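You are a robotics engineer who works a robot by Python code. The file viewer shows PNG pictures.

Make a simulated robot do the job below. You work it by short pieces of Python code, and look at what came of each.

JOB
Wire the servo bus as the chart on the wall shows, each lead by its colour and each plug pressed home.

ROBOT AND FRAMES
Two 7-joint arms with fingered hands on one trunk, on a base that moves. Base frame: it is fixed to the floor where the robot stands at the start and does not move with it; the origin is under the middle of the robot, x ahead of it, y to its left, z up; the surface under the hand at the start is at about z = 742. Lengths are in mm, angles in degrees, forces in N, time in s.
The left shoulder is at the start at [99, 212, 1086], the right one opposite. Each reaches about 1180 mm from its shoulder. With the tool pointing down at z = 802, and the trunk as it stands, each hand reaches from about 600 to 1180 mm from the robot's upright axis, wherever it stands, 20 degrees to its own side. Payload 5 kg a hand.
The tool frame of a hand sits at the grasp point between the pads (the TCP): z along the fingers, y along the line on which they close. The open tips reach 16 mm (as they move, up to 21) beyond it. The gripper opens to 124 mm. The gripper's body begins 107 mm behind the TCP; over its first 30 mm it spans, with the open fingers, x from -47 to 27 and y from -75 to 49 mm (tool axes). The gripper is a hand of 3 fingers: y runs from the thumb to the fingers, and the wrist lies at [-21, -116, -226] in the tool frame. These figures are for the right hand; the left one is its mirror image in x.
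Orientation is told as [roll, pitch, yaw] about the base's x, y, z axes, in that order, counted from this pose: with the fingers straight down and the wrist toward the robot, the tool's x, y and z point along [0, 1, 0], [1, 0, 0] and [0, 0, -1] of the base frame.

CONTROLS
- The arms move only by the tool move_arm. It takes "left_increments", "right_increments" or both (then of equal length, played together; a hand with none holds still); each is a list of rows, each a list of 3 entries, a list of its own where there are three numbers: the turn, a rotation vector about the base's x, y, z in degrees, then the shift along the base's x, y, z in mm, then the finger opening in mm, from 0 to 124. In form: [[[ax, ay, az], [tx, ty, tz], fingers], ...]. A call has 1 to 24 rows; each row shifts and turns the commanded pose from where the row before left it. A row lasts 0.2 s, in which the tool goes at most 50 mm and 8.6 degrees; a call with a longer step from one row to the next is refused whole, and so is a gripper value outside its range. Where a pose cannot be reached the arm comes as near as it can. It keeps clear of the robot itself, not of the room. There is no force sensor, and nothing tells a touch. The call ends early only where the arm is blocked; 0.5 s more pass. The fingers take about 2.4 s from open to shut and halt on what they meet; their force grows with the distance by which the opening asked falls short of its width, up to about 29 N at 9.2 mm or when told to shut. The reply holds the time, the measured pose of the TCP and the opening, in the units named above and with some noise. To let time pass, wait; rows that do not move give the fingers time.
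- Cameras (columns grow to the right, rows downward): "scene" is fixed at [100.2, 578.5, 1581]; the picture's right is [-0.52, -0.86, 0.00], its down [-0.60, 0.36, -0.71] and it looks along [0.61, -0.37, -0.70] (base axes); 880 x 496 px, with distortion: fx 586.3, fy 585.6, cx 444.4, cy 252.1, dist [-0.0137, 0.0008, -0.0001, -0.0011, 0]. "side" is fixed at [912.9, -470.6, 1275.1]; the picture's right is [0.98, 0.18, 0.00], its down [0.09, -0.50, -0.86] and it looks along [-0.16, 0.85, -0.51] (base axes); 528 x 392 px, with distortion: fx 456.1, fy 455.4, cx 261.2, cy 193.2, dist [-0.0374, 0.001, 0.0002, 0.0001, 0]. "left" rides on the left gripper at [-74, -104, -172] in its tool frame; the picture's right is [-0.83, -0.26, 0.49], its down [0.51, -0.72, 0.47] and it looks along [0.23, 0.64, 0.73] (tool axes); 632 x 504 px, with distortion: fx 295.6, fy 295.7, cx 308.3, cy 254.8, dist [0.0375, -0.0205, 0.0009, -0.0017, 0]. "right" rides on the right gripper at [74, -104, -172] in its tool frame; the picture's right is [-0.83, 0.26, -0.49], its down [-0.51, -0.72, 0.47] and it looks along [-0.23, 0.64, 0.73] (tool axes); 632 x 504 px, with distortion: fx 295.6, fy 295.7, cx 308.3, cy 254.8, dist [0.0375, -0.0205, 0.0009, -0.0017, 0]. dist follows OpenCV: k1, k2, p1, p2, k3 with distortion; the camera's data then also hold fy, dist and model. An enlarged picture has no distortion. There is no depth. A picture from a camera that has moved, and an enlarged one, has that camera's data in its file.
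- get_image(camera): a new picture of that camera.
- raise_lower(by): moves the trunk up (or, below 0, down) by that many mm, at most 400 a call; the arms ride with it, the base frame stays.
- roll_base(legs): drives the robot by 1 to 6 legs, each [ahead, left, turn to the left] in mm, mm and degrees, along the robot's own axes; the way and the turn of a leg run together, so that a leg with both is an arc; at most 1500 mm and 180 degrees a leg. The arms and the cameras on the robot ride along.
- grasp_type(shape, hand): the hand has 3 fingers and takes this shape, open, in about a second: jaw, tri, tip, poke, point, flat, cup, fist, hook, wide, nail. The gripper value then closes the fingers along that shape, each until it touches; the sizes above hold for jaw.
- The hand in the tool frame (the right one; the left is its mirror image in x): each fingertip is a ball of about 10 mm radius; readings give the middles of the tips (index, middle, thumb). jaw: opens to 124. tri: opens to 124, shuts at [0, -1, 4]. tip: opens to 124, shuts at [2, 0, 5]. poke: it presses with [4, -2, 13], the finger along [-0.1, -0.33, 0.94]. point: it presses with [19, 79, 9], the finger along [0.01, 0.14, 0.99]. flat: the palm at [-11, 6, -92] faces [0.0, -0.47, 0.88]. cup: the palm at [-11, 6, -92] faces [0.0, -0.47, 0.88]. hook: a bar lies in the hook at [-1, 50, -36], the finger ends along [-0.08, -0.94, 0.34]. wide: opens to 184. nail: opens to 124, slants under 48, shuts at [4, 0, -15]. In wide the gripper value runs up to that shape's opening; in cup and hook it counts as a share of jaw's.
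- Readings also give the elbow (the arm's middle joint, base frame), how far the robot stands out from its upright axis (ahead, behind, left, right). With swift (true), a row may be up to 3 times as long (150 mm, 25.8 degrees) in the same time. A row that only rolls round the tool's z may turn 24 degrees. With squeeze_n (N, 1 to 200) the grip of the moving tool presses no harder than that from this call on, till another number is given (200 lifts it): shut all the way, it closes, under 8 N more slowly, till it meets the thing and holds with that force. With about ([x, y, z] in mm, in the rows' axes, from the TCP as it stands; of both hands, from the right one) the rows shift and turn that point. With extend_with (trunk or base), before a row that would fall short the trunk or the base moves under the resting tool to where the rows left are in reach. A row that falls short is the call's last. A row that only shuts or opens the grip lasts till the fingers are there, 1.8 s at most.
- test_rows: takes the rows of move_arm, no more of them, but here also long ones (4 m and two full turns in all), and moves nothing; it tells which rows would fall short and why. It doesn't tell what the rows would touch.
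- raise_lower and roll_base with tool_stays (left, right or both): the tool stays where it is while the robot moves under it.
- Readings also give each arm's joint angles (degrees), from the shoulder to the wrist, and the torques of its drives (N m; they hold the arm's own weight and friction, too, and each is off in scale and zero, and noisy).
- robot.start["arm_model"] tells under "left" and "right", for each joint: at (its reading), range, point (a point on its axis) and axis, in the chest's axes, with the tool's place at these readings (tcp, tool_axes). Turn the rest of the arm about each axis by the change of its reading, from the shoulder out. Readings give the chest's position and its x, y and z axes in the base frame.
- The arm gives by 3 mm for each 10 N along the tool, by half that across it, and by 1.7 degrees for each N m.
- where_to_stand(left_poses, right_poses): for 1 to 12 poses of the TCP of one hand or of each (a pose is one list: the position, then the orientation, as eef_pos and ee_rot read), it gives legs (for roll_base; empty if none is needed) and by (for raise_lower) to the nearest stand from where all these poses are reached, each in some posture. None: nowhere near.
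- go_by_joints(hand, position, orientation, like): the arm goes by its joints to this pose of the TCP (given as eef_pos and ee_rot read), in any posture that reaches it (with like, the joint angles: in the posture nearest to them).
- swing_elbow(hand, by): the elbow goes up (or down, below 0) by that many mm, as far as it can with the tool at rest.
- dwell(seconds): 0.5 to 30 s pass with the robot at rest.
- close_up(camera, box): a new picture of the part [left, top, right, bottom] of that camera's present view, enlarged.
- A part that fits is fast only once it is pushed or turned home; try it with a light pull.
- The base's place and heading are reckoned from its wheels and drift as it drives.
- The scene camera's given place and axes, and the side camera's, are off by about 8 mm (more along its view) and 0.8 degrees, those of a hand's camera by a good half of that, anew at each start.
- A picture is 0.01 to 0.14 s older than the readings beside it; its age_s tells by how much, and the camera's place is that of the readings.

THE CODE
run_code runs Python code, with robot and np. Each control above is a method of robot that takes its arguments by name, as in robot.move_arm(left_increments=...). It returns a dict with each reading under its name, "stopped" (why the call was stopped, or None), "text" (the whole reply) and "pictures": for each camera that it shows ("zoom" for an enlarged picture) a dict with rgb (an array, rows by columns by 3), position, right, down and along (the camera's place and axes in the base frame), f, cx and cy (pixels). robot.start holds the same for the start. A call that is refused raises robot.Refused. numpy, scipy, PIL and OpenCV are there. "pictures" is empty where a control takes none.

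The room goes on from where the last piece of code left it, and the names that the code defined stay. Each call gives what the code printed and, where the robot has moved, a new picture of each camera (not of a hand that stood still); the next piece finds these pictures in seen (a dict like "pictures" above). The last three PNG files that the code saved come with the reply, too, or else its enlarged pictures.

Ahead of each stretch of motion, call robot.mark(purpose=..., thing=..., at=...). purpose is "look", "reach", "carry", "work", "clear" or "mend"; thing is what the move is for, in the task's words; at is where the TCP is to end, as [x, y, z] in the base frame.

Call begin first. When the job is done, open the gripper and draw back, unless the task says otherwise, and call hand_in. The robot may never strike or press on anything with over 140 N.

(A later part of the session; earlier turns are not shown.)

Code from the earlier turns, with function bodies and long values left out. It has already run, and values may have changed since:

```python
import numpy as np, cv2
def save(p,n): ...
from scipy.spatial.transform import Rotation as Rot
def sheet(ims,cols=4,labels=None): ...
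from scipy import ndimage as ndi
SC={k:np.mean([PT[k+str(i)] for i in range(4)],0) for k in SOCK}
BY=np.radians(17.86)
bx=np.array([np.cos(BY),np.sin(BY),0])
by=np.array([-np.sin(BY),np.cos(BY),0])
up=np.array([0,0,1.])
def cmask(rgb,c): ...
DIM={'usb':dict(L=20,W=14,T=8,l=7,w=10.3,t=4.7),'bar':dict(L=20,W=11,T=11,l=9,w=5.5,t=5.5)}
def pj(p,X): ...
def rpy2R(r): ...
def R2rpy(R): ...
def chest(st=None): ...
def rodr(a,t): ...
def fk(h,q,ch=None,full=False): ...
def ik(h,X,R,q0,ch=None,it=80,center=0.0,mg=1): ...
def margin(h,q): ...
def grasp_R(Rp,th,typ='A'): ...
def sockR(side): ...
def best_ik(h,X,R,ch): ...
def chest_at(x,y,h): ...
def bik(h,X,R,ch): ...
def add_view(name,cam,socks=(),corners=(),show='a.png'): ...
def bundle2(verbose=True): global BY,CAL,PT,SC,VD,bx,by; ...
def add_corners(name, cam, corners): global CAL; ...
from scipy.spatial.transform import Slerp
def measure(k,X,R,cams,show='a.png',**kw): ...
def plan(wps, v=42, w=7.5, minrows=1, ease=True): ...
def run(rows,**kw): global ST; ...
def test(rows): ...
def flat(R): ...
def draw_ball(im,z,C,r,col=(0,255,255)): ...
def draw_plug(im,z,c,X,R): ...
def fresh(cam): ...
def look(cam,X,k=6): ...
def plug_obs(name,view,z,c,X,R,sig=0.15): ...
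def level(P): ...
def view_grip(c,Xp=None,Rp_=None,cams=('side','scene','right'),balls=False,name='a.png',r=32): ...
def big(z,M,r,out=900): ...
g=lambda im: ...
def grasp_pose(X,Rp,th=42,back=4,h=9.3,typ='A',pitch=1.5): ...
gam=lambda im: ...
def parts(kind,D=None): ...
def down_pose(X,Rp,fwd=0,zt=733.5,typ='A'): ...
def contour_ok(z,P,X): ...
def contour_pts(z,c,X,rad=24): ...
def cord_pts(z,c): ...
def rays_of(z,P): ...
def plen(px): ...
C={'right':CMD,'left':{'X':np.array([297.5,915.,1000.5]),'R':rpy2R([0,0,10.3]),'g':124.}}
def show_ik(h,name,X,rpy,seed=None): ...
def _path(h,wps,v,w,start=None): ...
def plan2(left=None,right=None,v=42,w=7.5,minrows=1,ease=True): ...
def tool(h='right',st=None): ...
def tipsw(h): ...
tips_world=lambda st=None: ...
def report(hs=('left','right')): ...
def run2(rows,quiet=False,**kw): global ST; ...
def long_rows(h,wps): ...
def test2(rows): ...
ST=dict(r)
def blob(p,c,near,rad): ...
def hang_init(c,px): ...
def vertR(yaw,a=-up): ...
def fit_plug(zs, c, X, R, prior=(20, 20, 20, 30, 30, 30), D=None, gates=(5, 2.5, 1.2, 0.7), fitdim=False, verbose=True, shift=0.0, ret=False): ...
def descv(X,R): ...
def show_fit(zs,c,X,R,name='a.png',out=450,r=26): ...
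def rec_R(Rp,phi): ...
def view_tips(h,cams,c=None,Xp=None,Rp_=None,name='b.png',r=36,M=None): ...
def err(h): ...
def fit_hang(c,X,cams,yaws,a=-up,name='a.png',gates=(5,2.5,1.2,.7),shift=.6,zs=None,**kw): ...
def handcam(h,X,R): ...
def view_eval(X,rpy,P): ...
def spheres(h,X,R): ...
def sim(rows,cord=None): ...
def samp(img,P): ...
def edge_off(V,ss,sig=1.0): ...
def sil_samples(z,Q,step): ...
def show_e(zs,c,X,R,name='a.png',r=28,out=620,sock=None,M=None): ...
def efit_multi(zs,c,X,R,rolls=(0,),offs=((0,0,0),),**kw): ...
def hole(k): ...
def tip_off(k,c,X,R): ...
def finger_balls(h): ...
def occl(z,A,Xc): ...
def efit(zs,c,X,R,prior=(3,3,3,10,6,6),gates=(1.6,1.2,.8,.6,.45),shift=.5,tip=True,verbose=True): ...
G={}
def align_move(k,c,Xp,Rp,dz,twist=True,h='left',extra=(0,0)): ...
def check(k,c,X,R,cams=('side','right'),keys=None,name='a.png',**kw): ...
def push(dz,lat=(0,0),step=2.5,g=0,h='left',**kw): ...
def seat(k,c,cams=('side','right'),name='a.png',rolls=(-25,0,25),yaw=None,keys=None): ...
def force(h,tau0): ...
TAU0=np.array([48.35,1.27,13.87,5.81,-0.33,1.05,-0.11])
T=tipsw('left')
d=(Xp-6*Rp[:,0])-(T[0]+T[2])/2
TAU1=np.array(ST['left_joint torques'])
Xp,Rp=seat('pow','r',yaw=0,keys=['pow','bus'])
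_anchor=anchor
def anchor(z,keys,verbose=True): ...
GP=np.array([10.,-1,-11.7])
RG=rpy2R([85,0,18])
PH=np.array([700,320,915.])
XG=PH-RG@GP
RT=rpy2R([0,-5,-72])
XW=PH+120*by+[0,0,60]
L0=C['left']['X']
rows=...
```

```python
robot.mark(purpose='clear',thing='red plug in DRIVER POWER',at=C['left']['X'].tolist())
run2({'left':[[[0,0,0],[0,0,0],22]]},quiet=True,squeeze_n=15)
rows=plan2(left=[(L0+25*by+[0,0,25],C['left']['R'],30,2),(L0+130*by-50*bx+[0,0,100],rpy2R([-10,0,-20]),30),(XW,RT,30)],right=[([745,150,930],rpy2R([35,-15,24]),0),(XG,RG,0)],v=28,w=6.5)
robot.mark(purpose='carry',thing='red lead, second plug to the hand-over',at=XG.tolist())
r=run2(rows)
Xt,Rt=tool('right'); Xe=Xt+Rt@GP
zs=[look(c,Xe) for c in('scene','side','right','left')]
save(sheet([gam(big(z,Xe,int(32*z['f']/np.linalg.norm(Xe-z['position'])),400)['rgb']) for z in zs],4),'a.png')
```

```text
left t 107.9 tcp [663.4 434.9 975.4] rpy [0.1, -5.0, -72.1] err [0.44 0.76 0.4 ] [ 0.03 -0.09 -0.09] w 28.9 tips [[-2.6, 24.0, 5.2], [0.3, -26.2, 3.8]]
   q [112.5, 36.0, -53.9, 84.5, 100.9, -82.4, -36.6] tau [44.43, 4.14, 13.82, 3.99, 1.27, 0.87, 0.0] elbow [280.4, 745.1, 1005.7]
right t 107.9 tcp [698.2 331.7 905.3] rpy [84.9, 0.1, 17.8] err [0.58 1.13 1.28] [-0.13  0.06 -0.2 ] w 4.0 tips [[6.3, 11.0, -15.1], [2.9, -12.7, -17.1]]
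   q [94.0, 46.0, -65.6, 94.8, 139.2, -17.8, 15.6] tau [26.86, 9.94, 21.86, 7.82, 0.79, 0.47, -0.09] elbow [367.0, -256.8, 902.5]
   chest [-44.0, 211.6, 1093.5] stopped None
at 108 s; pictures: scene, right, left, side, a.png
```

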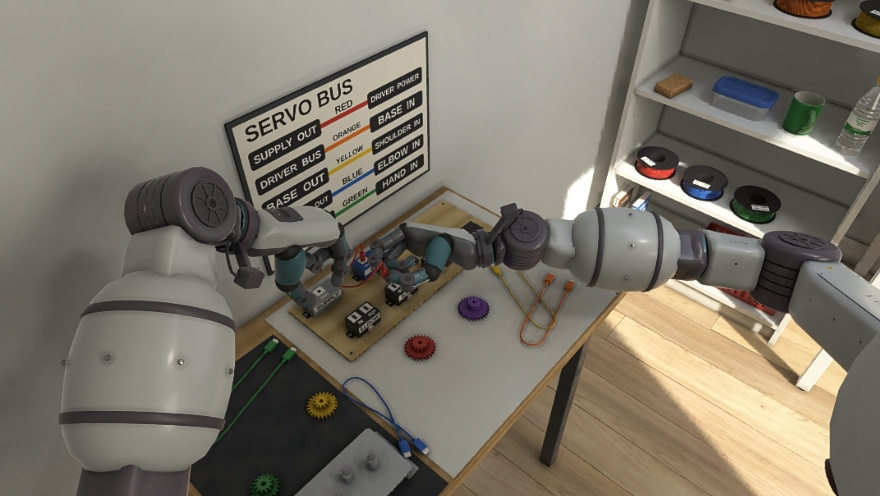

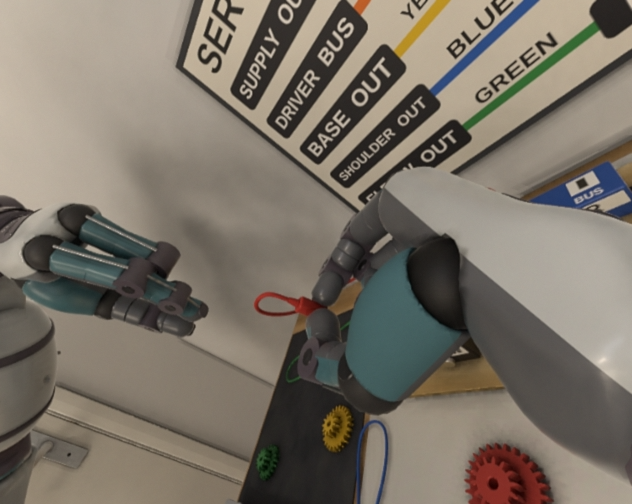

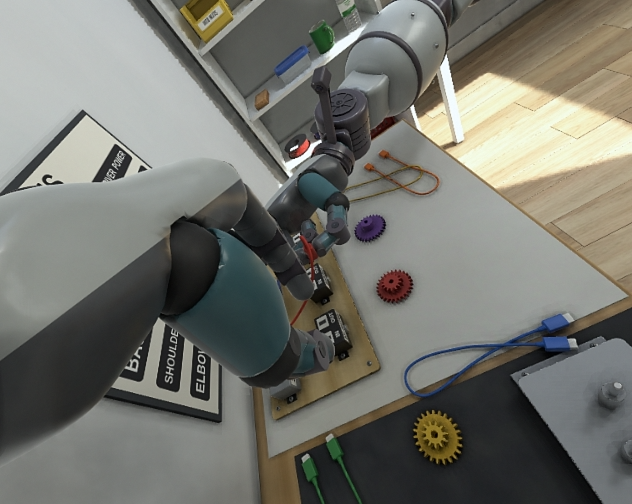

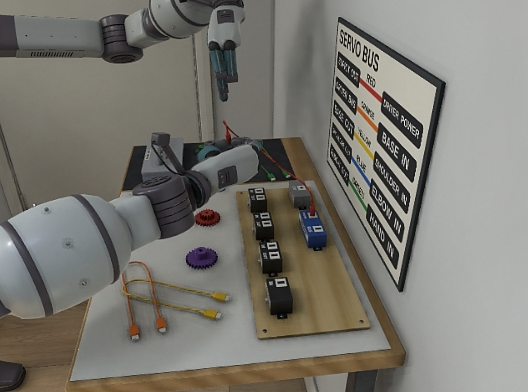

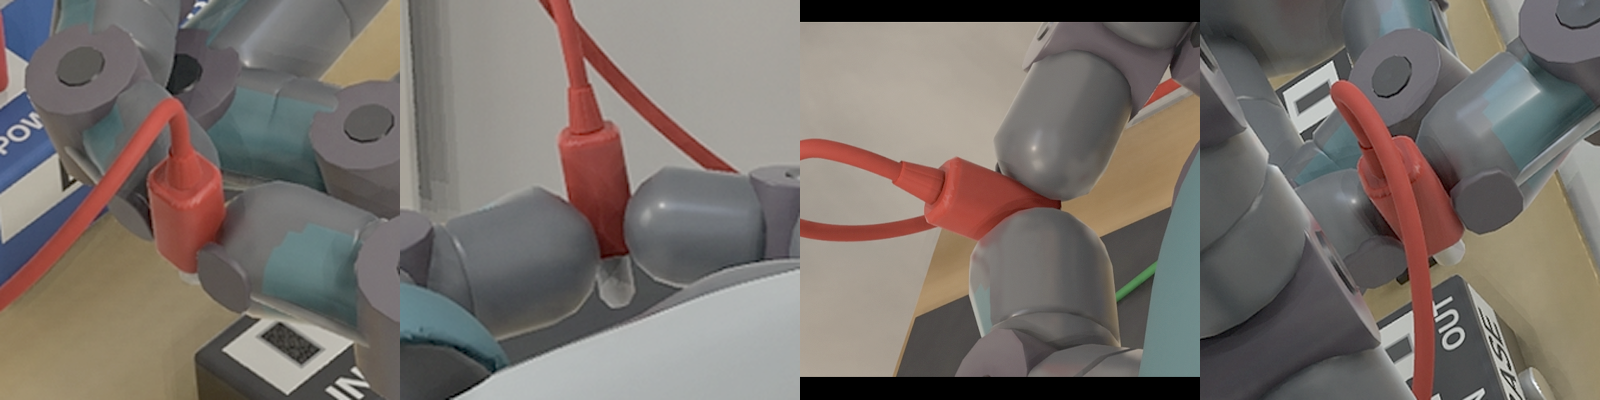

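```python
for z in zs: z['fb']=finger_balls('right')
Xa,Ra=efit_multi(zs[:3],'r',Xe,vertR(18,-Rt[:,0]),rolls=(0,),offs=((0,0,0),(2,0,0),(-2,0,0),(0,2,0),(0,-2,0),(0,0,2)),shift=1.0,prior=(3,3,3,10,10,10),gates=(2.5,1.8,1.2,.8,.6))
print('in tool',Rt.T@(Xa-Xt),Rt.T@Ra[:,0],Rt.T@Ra[:,1],[z['shift'] for z in zs[:3]])
T=tipsw('right'); print('giver balls in plug frame',(T[[0,2]]-Xa)@Ra)
show_e(zs[:3],'r',Xa,Ra,out=500)
def trace(c,X,R,views,step=6,n=60):
    D=[]
    for z in views:
        m=cmask(z['rgb'],c); D.append(ndi.distance_transform_edt(~m)-ndi.distance_transform_edt(m))
    P=[X-17*R[:,0]]; d=-R[:,0]; rs=np.random.RandomState(0); U=rs.randn(600,3); U/=np.linalg.norm(U,axis=1)[:,None]
    for i in range(n):
        V=d+.75*U*rs.rand(600,1); V/=np.linalg.norm(V,axis=1)[:,None]; cost=2*(1-V@d)
        for z,Dm in zip(views,D):
            s=z['f']/np.linalg.norm(P[-1]-z['position']); cost=cost+np.minimum(samp(Dm,pj(z,P[-1]+step*V))/s,2.0)*.5
        d=V[cost.argmin()]; P.append(P[-1]+step*d)
    return np.array(P)
Mc=Xa+60*bx+[0,0,-20]
vs=[look('scene',Mc,4),look('side',Mc,3),look('left',Mc,2)]
Pc=trace('r',Xa,Ra,vs,n=26); print(((Pc-Xa)@np.array([bx,by,up]).T).round().astype(int).tolist())
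ims=[]
for z in vs:
    im=z['rgb'].copy()
    for p in pj(z,Pc): cv2.circle(im,tuple(np.round(p).astype(int).tolist()),2,(0,255,255),-1)
    ims.append(im)
save(sheet(ims,2),'b.png')
```

```text
efit [('scene', 62, -0.06, 0.06), ('scene', 13, 0.08, 0.08), ('side', 50, -0.03, 0.05), ('side', 30, -0.01, 0.08), ('side', 22, 0.09, 0.09), ('right', 36, 0.06, 0.07), ('right', 22, 0.09, 0.09)] sd [0.06 0.06 0.07 0.76 0.22 0.13] score 181
[699.49 323.89 916.52] axis [ 0.17 -0.08 -0.98] tilt 10.7  w-yaw 22.5
in tool [10.48 -1.18 -8.79] [-0.99  0.13 -0.04] [0.13 0.99 0.07] [array([0.05, 0.03, 0.03]), array([-0.05, -0.03, -0.03]), array([-0.01, -0.39, -1.15])]
giver balls in plug frame [[  6.04  11.05   6.85]
 [  6.31 -12.97   7.15]]
[[-2, 2, 17], [-3, 3, 23], [-5, 5, 28], [-7, 8, 33], [-9, 13, 35], [-11, 18, 37], [-12, 24, 35], [-12, 29, 32], [-12, 35, 30], [-15, 40, 32], [-17, 45, 35], [-20, 49, 38], [-22, 54, 42], [-25, 58, 45], [-28, 62, 48], [-31, 65, 52], [-34, 68, 56], [-37, 71, 61], [-41, 74, 65], [-44, 76, 69], [-47, 78, 74], [-51, 80, 79], [-54, 82, 83], [-57, 84, 87], [-61, 87, 92], [-64, 89, 96], [-67, 92, 100]]
at 108 s; pictures: a.png, b.png
```

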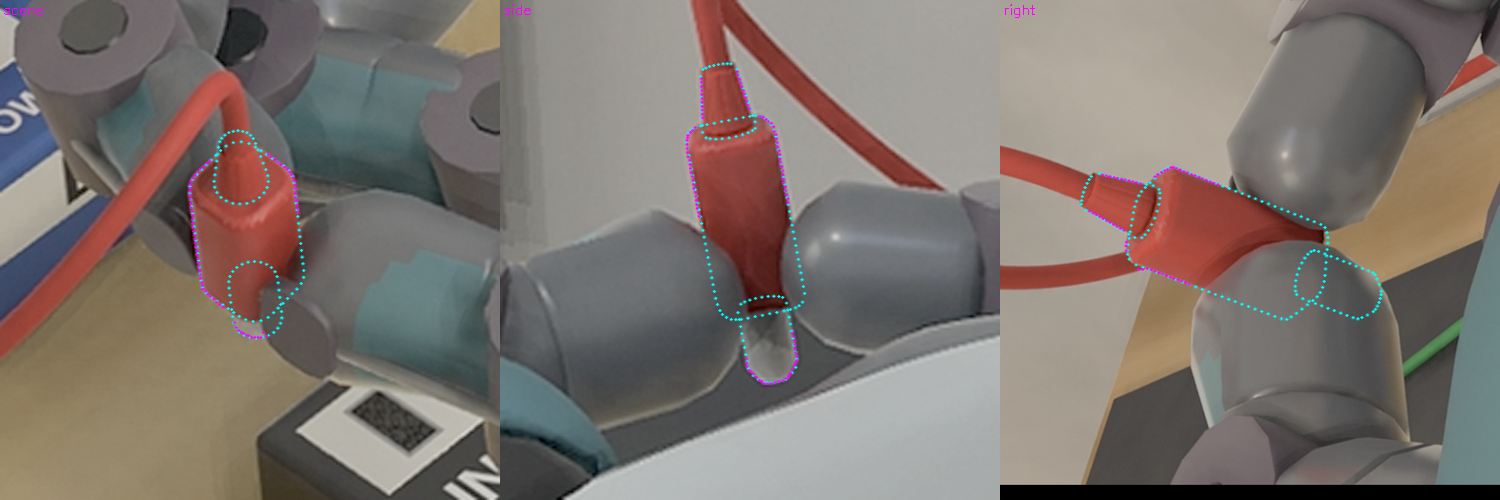

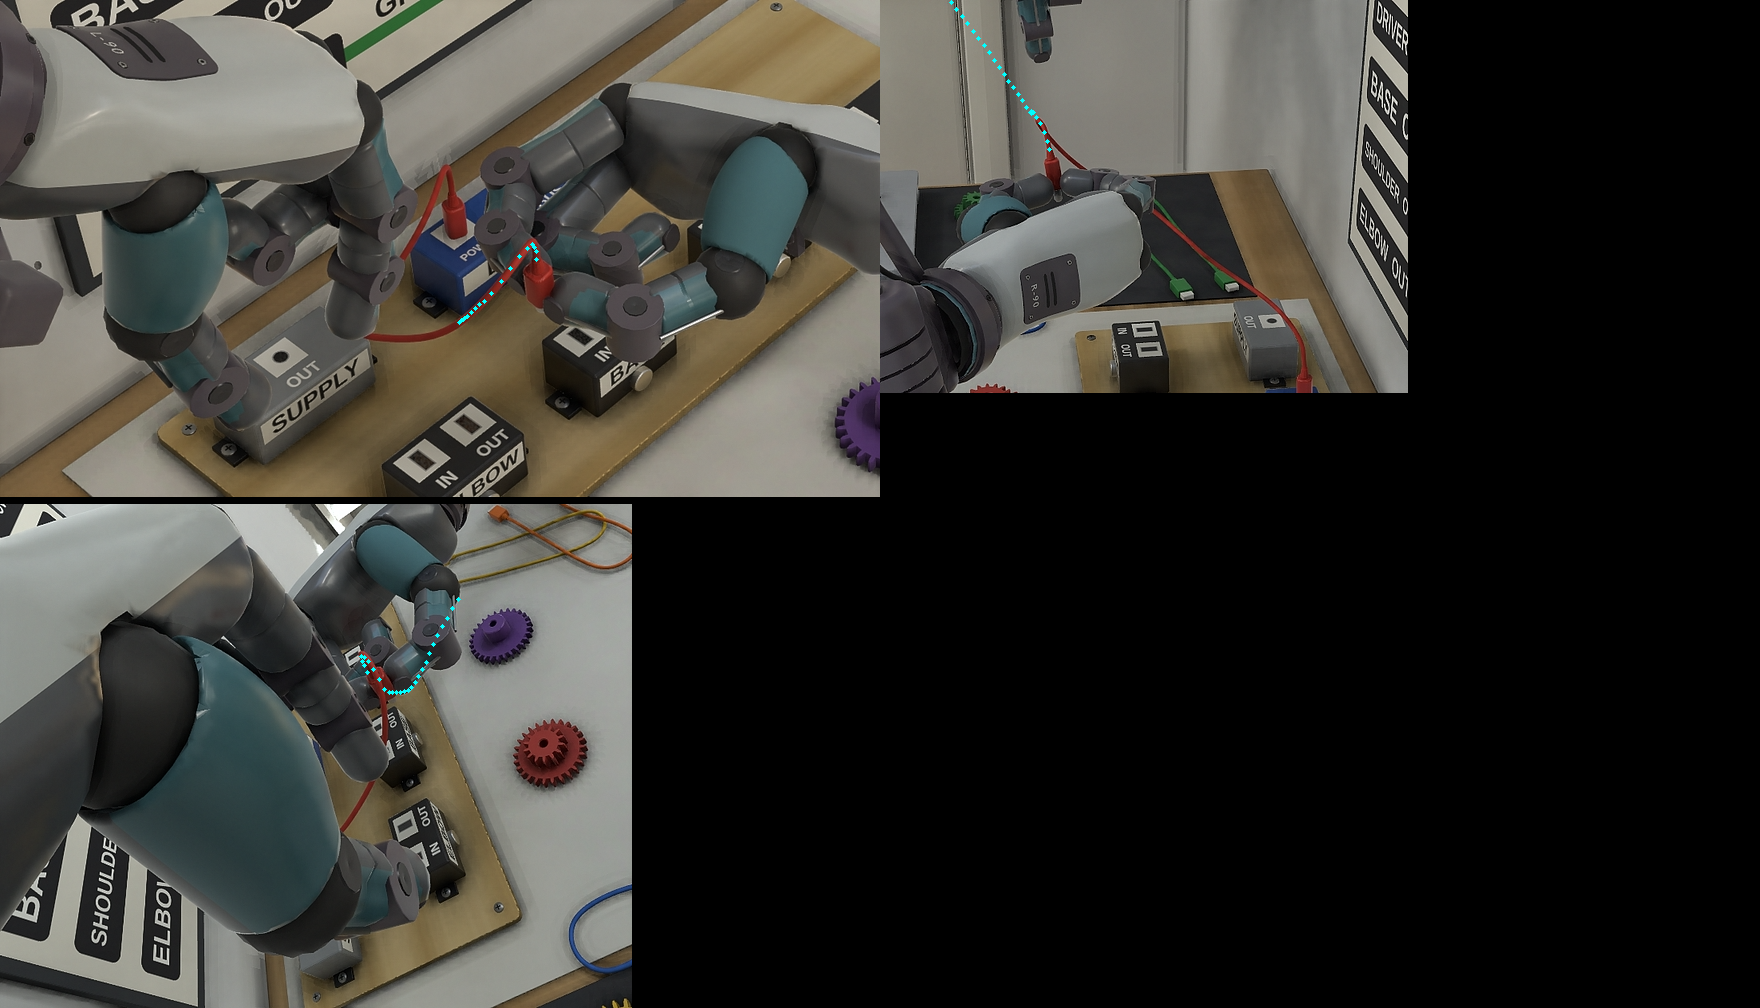

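```python
def take_R(Rp,toward,phi=0):
    a,w,n=Rp.T; y=n*np.sign(n@toward); x0=np.cross(y,a); t=np.radians(phi); z=np.cos(t)*a-np.sin(t)*x0
    return np.array([np.cross(y,z),y,z]).T
LP=np.array([-1.3,-0.3,4.0])
Rl=take_R(Ra,-by); Bp=Xa-6.8*Ra[:,0]; Xl=Bp-Rl@LP-np.array([.2,.6,.3]); print(Xl,R2rpy(Rl))
xr=Rl[:,0]; zr=Rl[:,2]
rows=plan2(left=[(Xl-55*xr-35*zr+30*by,Rl,24),(Xl-14*xr-20*zr,Rl,20,2),(Xl,Rl,18,3)],v=24)
sim(rows)
robot.mark(purpose='reach',thing='red lead, second plug from the right hand',at=Xl.tolist())
r=run2(rows)
T=tipsw('left'); print('taker balls in plug frame',(T[[0,2]]-Xa)@Ra)
view_tips('left',('side','right','left'),'r',Xa,Ra,name='a.png',r=36)
```

```text
[698.8  324.42 927.03] [  7.1   -8.06 -68.48]
12 rows; hands apart [95, 83, 71, 60, 53, 46, 32, 28, 23, 18, 14, 12] 
 wall min 153 lowest 841 cord span [0, 0, 0, 0, 0, 0, 0, 0, 0, 0, 0, 0]
left t 110.7 tcp [698.  324.7 928.1] rpy [7.0, -7.9, -68.4] err [-0.8   0.28  1.07] [0.11 0.15 0.06] w 18.7 tips [[-1.9, 18.1, 5.4], [-0.4, -20.3, 3.3]]
   q [109.7, 29.7, -57.9, 88.7, 88.3, -69.4, -28.7] tau [44.13, 4.49, 15.46, 4.75, 0.79, 1.18, -0.02] elbow [309.8, 702.6, 977.6]
   chest [-44.0, 211.6, 1092.8] stopped None
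taker balls in plug frame [[ -6.24  -1.53  18.42]
 [ -8.45  -0.07 -19.97]]
at 111 s; pictures: scene, left, side, a.png
```

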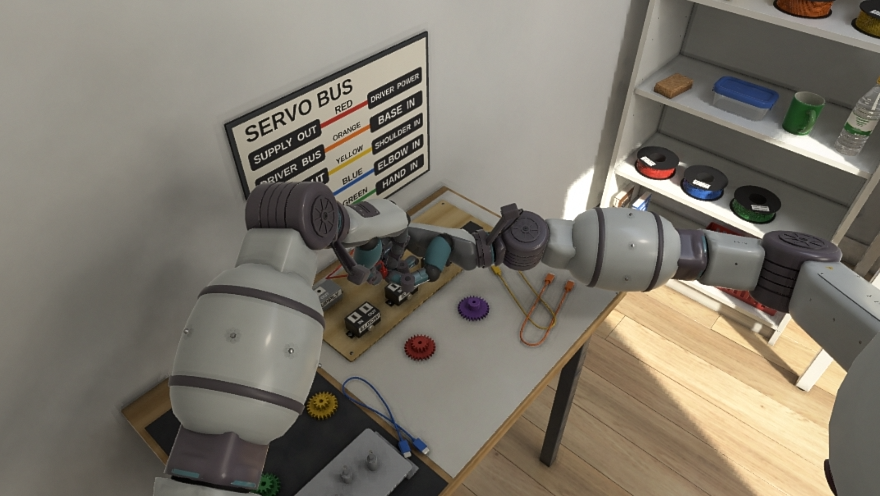

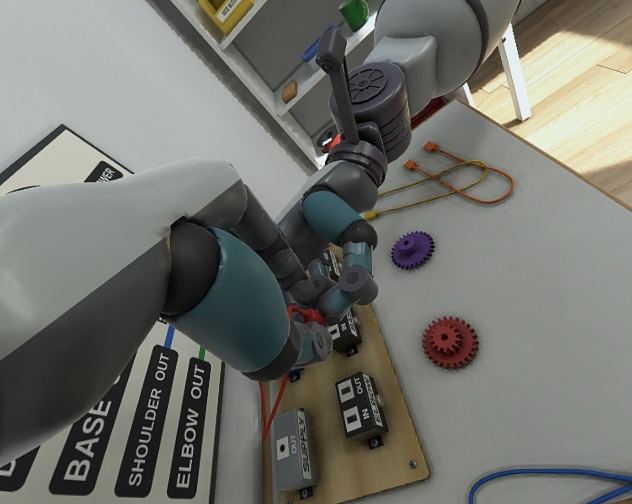

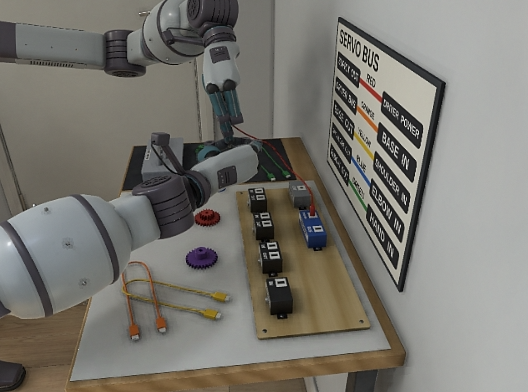

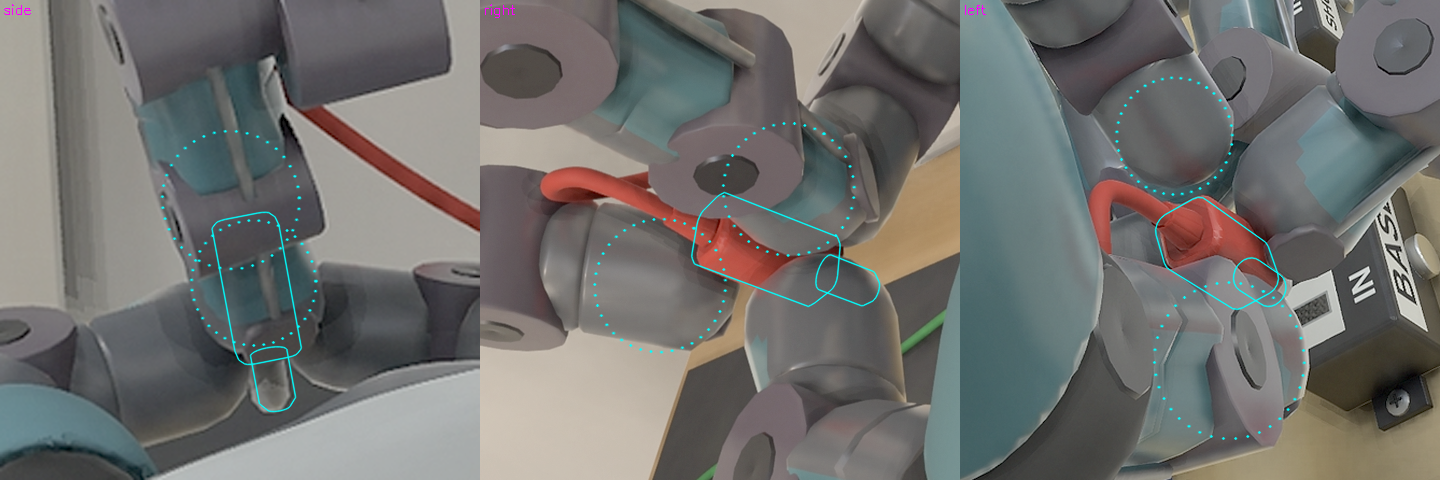

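```python
d=0.8*Ra[:,0]+0.9*Ra[:,1]+0.5*Ra[:,2]
robot.mark(purpose='reach',thing='red lead, second plug from the right hand',at=(C['left']['X']+d).tolist())
r=run2({'left':[[[0,0,0],d.tolist(),14],[[0,0,0],[0,0,0],0]]},squeeze_n=13)
print('balls',(tipsw('left')[[0,2]]-Xa)@Ra)
if ST['left_gripper_width']>4:
    R0_=C['right']['R']; X0=C['right']['X']
    robot.mark(purpose='clear',thing='red lead, second plug',at=(X0-50*by-[0,0,20]).tolist())
    r=run2({'right':[[[0,0,0],[0,0,0],26]]},squeeze_n=20,quiet=True)
    r=run2(plan2(right=[(X0-8*by-[0,0,14],R0_,28,2),(X0-45*by-[0,0,22],R0_,28)],v=18))
    Xt,Rt=tool('left'); zs=[look(c,Xa) for c in('side','right','left','scene')]
    save(sheet([gam(big(z,Xa,int(32*z['f']/np.linalg.norm(Xa-z['position'])),400)['rgb']) for z in zs],4),'a.png')
```

```text
left t 112.2 tcp [699.5 323.2 925. ] rpy [7.1, -8.0, -68.4] err [-0.44 -1.03 -1.43] [0.05 0.02 0.08] w 4.2 tips [[-2.9, 8.9, 6.1], [0.0, -16.1, 3.2]]
   q [109.7, 29.6, -57.9, 88.7, 88.2, -69.3, -28.7] tau [42.38, 4.93, 14.66, 3.96, 0.88, 0.85, 0.05] elbow [309.5, 703.4, 974.2]
   chest [-44.0, 211.6, 1092.8] stopped None
balls [[ -2.16  -2.1   10.73]
 [ -5.09   0.77 -14.27]]
right t 115.5 tcp [712.4 290.5 881.8] rpy [84.9, 0.1, 17.8] err [ 0.89  2.74 -0.22] [-0.13  0.06 -0.2 ] w 28.2 tips [[4.4, 24.0, -14.0], [3.3, -25.0, -16.5]]
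   q [87.6, 46.6, -57.7, 91.9, 138.4, -24.1, 12.8] tau [28.09, 12.3, 21.75, 9.7, 1.06, 0.34, 0.0] elbow [349.6, -265.2, 876.9]
   chest [-44.0, 211.6, 1092.9] stopped None
at 115 s; pictures: scene, right, left, side, a.png
```

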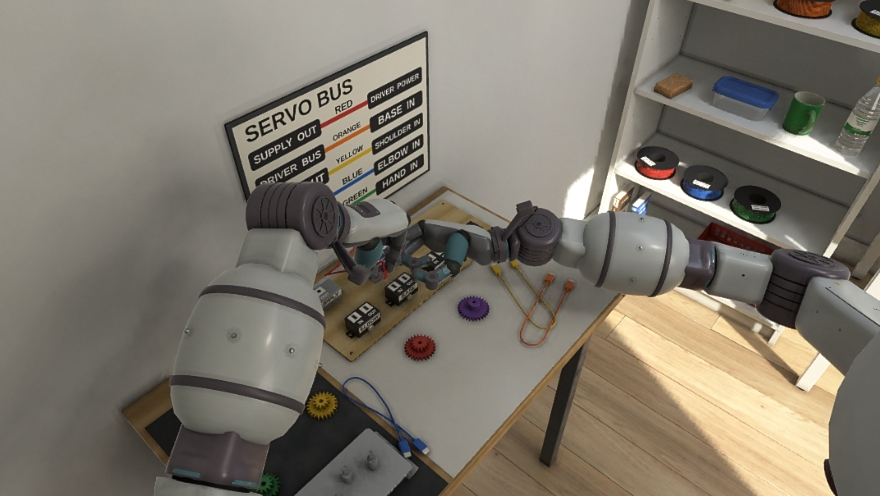

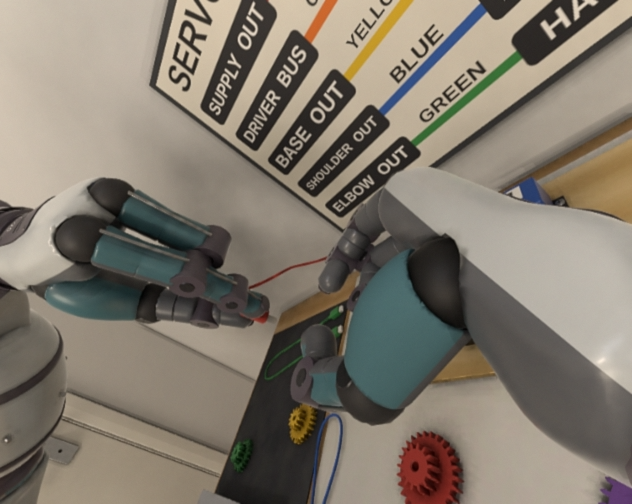

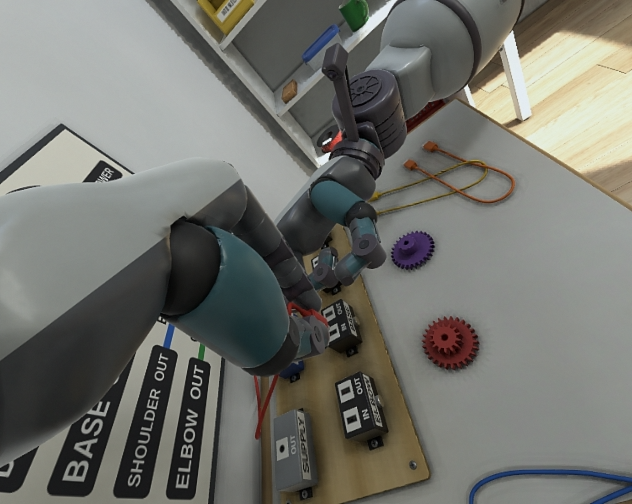

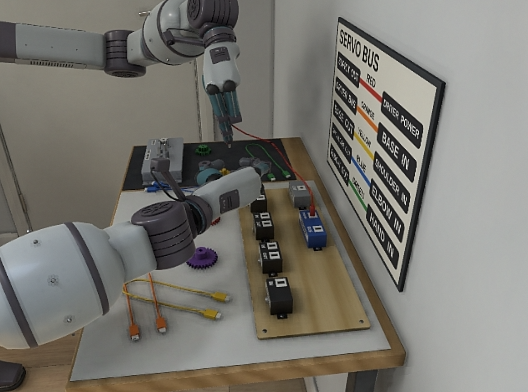

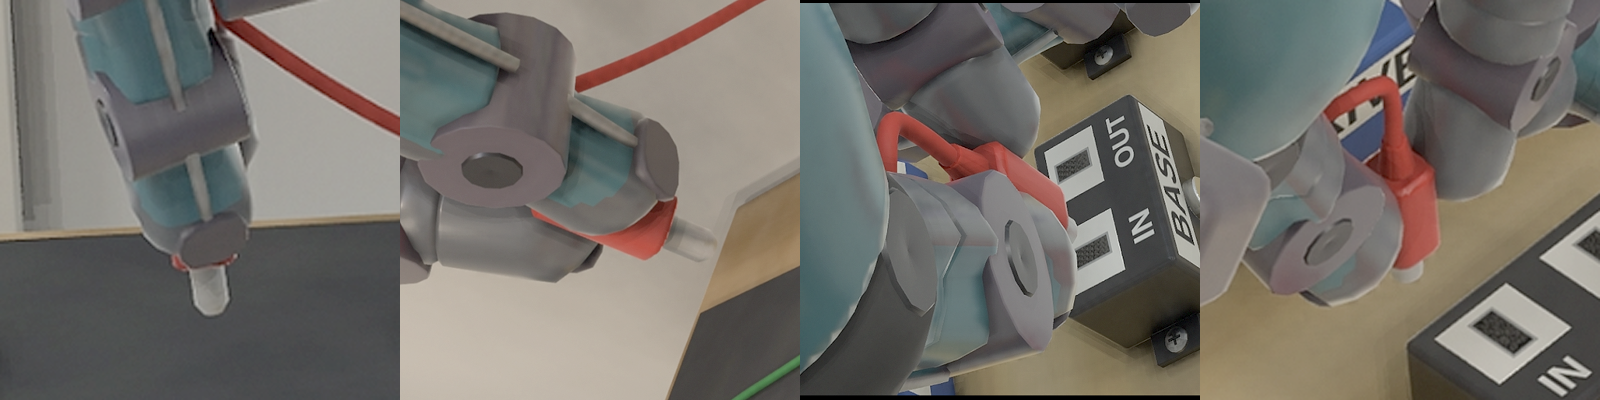

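```python
for z in zs: z['fb']=finger_balls('left')
Xa2,Ra2=efit_multi(zs,'r',Xa,Ra,rolls=(-20,0,20),offs=((0,0,0),(2,0,0),(-2,0,0),(0,2,0),(0,-2,0),(0,0,2)),shift=1.0,prior=(3,3,3,12,10,10),gates=(2.5,1.8,1.2,.8,.6))
print('in tool',Rt.T@(Xa2-Xt),Rt.T@Ra2,[z['shift'] for z in zs]); print('balls',(tipsw('left')[[0,2]]-Xa2)@Ra2)
show_e(zs,'r',Xa2,Ra2,out=450)
```

```text
efit [('side', 42, -0.03, 0.06), ('right', 24, 0.01, 0.02), ('right', 35, 0.12, 0.13), ('left', 21, -0.02, 0.02), ('left', 8, 0.12, 0.12), ('left', 2, 0.04, 0.04), ('scene', 19, 0.01, 0.04), ('scene', 14, 0.09, 0.09), ('scene', 1, 0.01, 0.01)] sd [0.11 0.1  0.09 1.67 0.38 0.33] score 118
[698.45 324.37 916.36] axis [ 0.13 -0.06 -0.99] tilt 8.3  w-yaw 14.0
in tool [-1.45 -2.25  7.89] [[-0.02  0.99 -0.15]
 [-0.04  0.15  0.99]
 [ 1.    0.03  0.03]] [array([-0.03, -0.02, -0.02]), array([ 0.53, -0.51, -0.79]), array([-0.8 , -0.82,  0.04]), array([0.03, 0.02, 0.02])]
balls [[ -3.6   -0.46  12.73]
 [ -4.22  -0.7  -14.06]]
at 115 s; pictures: a.png
```

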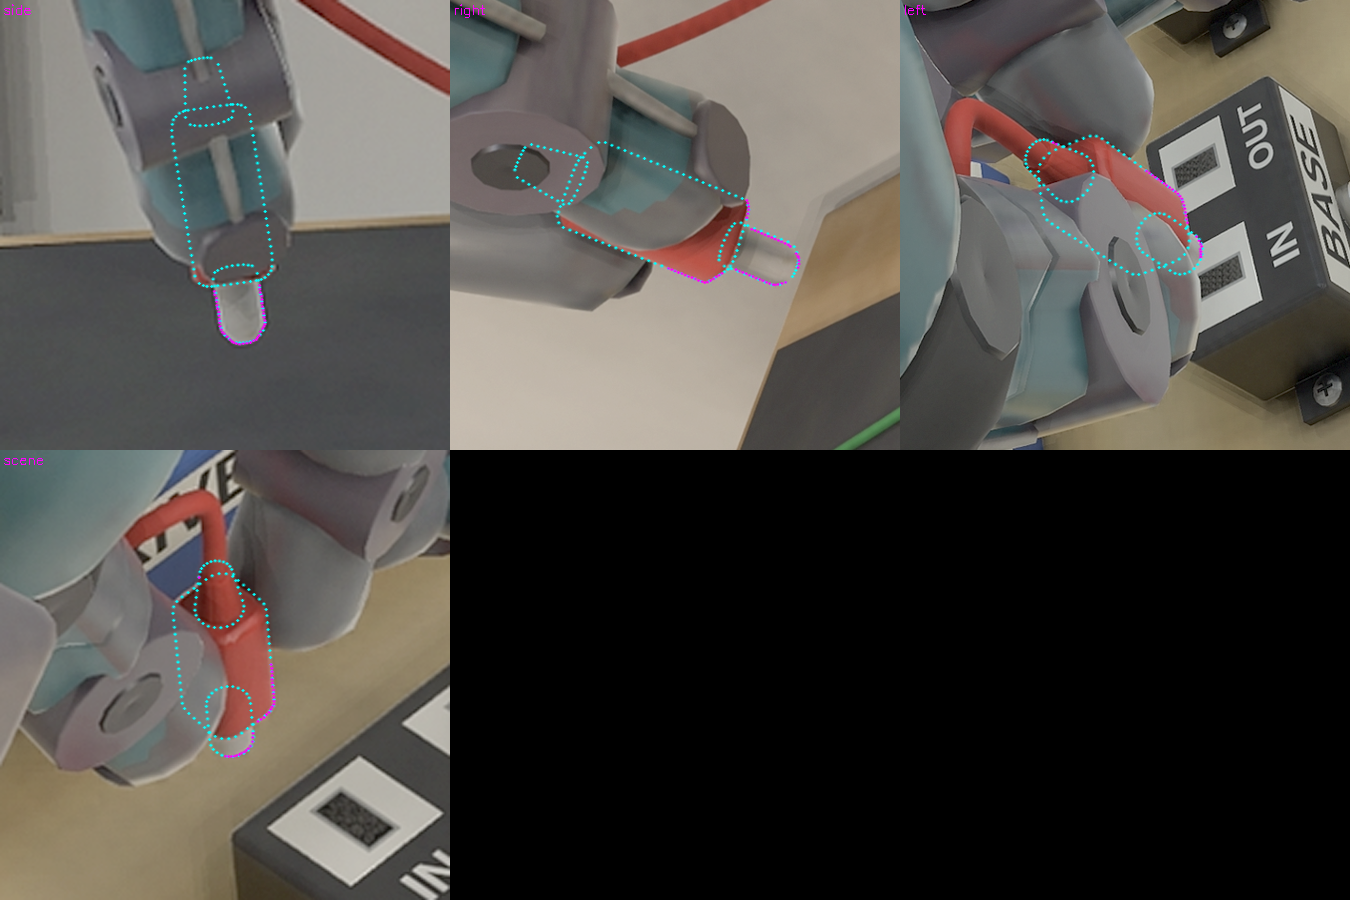

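```python
def inhand(X,R,h='left'):
    Xt,Rt=tool(h); G['pt']=Rt.T@(X-Xt); G['Rt']=Rt.T@R
def hover_pose(k,c,dz,yaw=None):
    D=DIM['bar' if c=='r' else 'usb']; ln=D['L']/2+D['l']
    if yaw is None:   # plug's wide side along the slot
        cand=[vertR(np.degrees(BY)+s) for s in(0,180)]; Rs=[Rd@G['Rt'].T for Rd in cand]
        i=int(np.argmax([R[:,1]@(bx-by) for R in Rs])); Rd,Rh=cand[i],Rs[i]
    else:
        Rh=vertR(0)@G['Rt'].T; d=yaw-np.degrees(np.arctan2(Rh[1,1],Rh[0,1])); Rd=vertR(d); Rh=Rd@G['Rt'].T
    Xp=hole(k)+[0,0,dz+ln]; G['exp']=(Xp,Rd)
    return Xp-Rh@G['pt'],Rh
inhand(Xa2,Ra2)
Xh,Rh=hover_pose('sup','r',4,yaw=12); Xh=Xh-[-.5,0,-.7]; print(Xh,R2rpy(Rh))
XV=np.array([750,195,905.]); RV=rpy2R([0,-25,45]); view_eval(XV,[0,-25,45],SC['sup'])
rows=plan2(left=[(Xh+[-60,-10,70],Slerp([0,1],Rot.from_matrix([C['left']['R'],Rh]))(.8).as_matrix(),0),(Xh+[-3,0,22],Rh,0),(Xh,Rh,0,2)],right=[([725,235,890],rpy2R([50,-10,30]),28),(XV,RV,24)],v=26,w=7)
sim(rows,[SC['pow']+[0,0,27],('left',[0,0,-9])]); test2({h:r[:24] for h,r in rows.items()})
```

```text
[843.94 397.94 811.04] [ 1.15 -2.08 12.  ]
[750. 195. 905.] [0, -25, 45] px [222.03 256.04] dist 443 elev 32 az(from front) 28 cord span 237
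17 rows; hands apart [48, 50, 55, 60, 66, 75, 86, 99, 113, 128, 132, 104, 78, 62, 58, 56, 55] 
 wall min 7 lowest 814 cord span [222, 220, 217, 213, 207, 199, 191, 182, 173, 164, 155, 139, 124, 117, 114, 113, 112]
every row is in reach
left fingertips at the last pose, as now bent (base frame): [[854.0, 397.0, 807.0], [836.0, 408.0, 881.0], [828.0, 395.0, 808.0]]
right fingertips at the last pose, as now bent (base frame): [[759.0, 209.0, 928.0], [740.0, 167.0, 954.0], [728.0, 177.0, 908.0]]
at 115 s; pictures: scene, side
```

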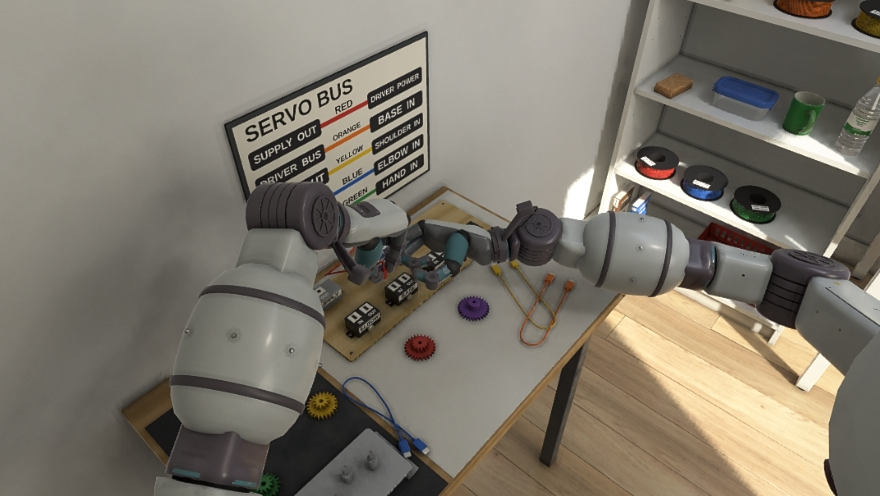

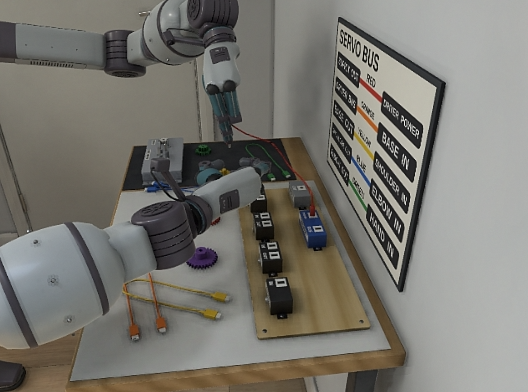

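```python
robot.mark(purpose='carry',thing='red plug to SUPPLY OUT',at=Xh.tolist())
r=run2(rows)
Xt,Rt=tool('left'); Xp,Rp=check('sup','r',Xt+Rt@G['pt'],Rt@G['Rt'],keys=['sup'],prior=(2,2,2,5,2,2))
```

```text
left t 119.3 tcp [843.7 399.2 809.5] rpy [1.4, -2.1, 12.0] err [-0.24  1.26 -1.54] [0.25 0.03 0.01] w 1.7 tips [[-3.0, 8.5, 6.3], [2.3, -16.4, 2.9]]
   q [110.6, 19.6, -68.6, 72.2, 39.9, -75.4, 50.6] tau [48.16, 1.94, 14.67, 4.72, -0.47, 0.97, -0.08] elbow [353.3, 628.0, 968.6]
right t 119.3 tcp [750.4 197.1 904.8] rpy [0.1, -25.1, 44.9] err [ 0.4  2.1 -0.2] [ 0.13 -0.01 -0.06] w 26.1 tips [[4.1, 23.3, -15.0], [2.9, -23.4, -17.1]]
   q [115.6, 56.6, -78.4, 105.5, 63.7, -34.5, 24.3] tau [26.14, 5.89, 22.92, 3.54, -0.23, 1.3, 0.33] elbow [360.8, -317.7, 1031.6]
   chest [-43.5, 209.7, 1092.1] stopped None
anchor side 0.02 0.03 mm n 33 mad 0.12 px
coarse right [-0.    0.67]
anchor right 0.01 -0.10 mm n 43 mad 0.09 px
  efit [('side', 35, -0.02, 0.06), ('side', 19, -0.12, 0.15), ('side', 14, 0.55, 0.55), ('right', 52, 0.01, 0.05), ('right', 36, 0.04, 0.09), ('right', 8, -0.01, 0.01)] sd [0.06 0.09 0.09 1.24 0.23 0.31] score 106
[840.05 397.11 800.01] axis [-0.04  0.02 -1.  ] tilt 2.2  w-yaw 83.5
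tip rel. socket (bx,by,up): -1.94 1.84 1.68  axis lean (bx,by) deg: -1.6 1.5  twist 65.5
in tool [-1.51 -4.35  9.3 ] [-0.   -0.07  1.  ] [0.95 0.32 0.02]
at 119 s; pictures: scene, right, left, side, a.png
```

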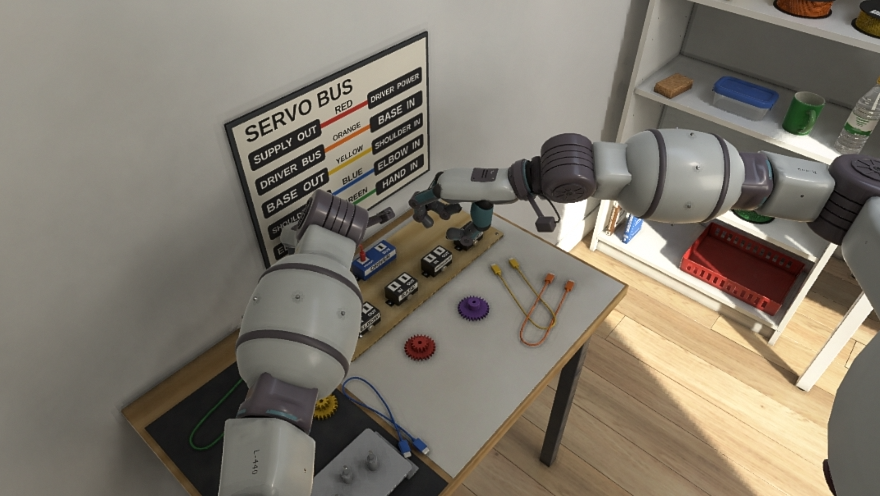

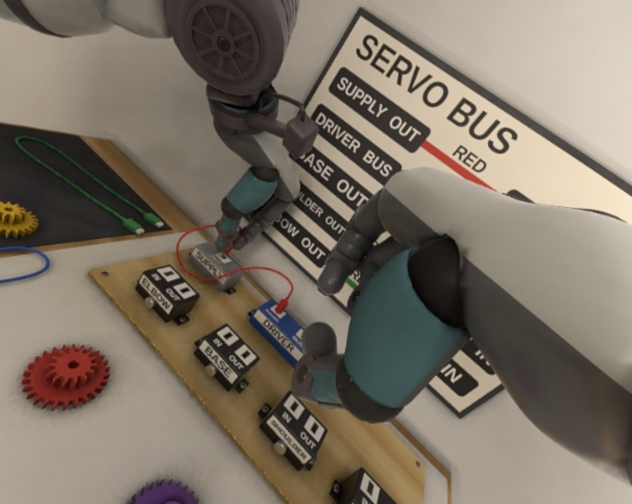

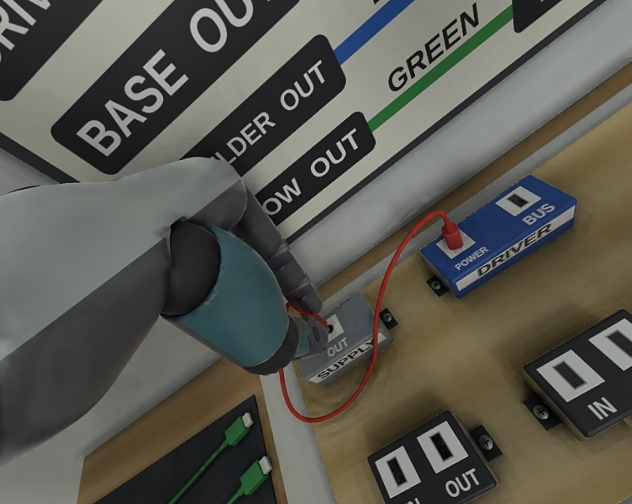

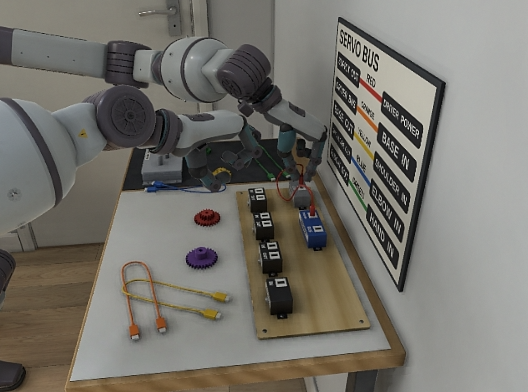

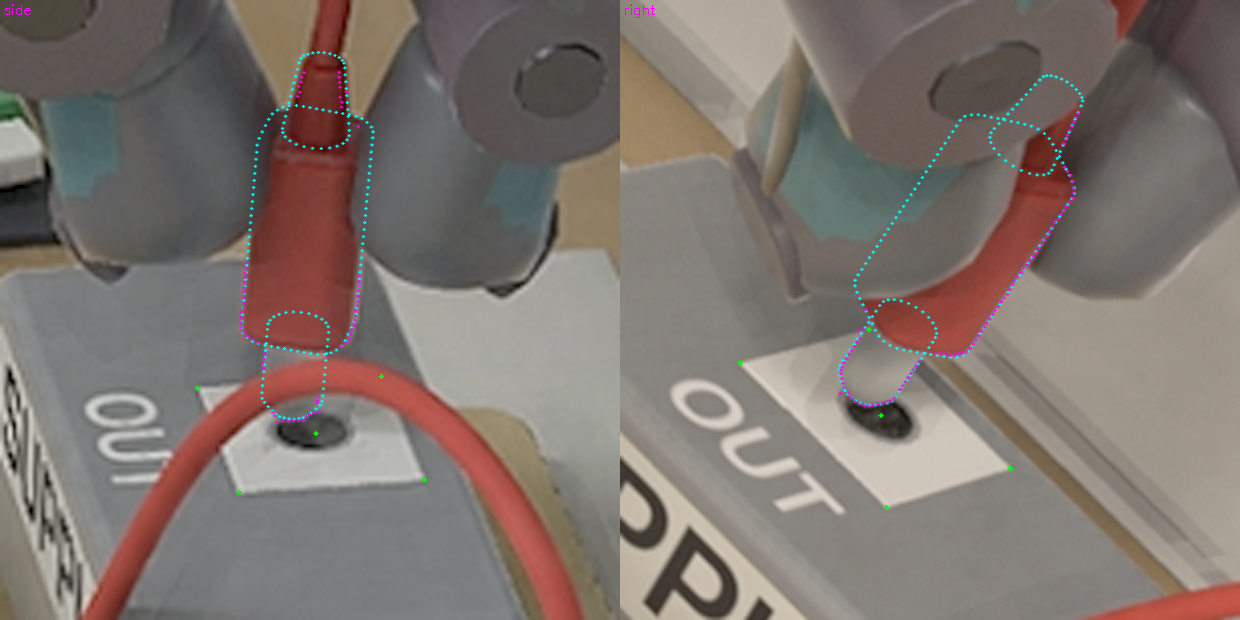

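```python
Xn,Rn=align_move('sup','r',Xp,Rp,1.5,twist=False)
r=run2(plan2(left=[(Xn,Rn,0)],v=2,w=2))
Xp,Rp=check('sup','r',*G['exp'],keys=['sup'],prior=(2,2,2,5,2,2))
```

```text
left t 119.9 tcp [844.5 397.6 810.9] rpy [-0.2, -3.9, 12.2] err [-0.86  0.34 -0.06] [ 0.02 -0.03  0.14] w 1.7 tips [[-3.0, 8.5, 6.3], [2.3, -16.4, 2.9]]
   q [109.8, 20.3, -68.1, 73.5, 38.8, -73.8, 51.9] tau [48.58, 2.38, 14.17, 5.55, -0.69, 0.95, 0.06] elbow [345.9, 634.0, 960.8]
   chest [-43.7, 210.0, 1092.1] stopped None
anchor side 0.02 0.05 mm n 31 mad 0.14 px
coarse right [-0.33  0.33]
anchor right 0.37 0.14 mm n 39 mad 0.08 px
  efit [('side', 40, -0.02, 0.09), ('side', 20, 0.05, 0.07), ('side', 9, 0.26, 0.26), ('right', 53, -0.01, 0.06), ('right', 29, 0.02, 0.05), ('right', 8, 0.05, 0.05)] sd [0.06 0.09 0.08 1.24 0.21 0.33] score 108
[841.6  395.64 800.56] axis [-0.02 -0.02 -1.  ] tilt 1.6  w-yaw 84.6
tip rel. socket (bx,by,up): -0.84 -0.77 2.23  axis lean (bx,by) deg: -1.4 -0.7  twist 66.6
in tool [-1.26 -3.94 10.1 ] [-0.01 -0.09  1.  ] [0.95 0.3  0.04]
at 120 s; pictures: scene, side, a.png
```

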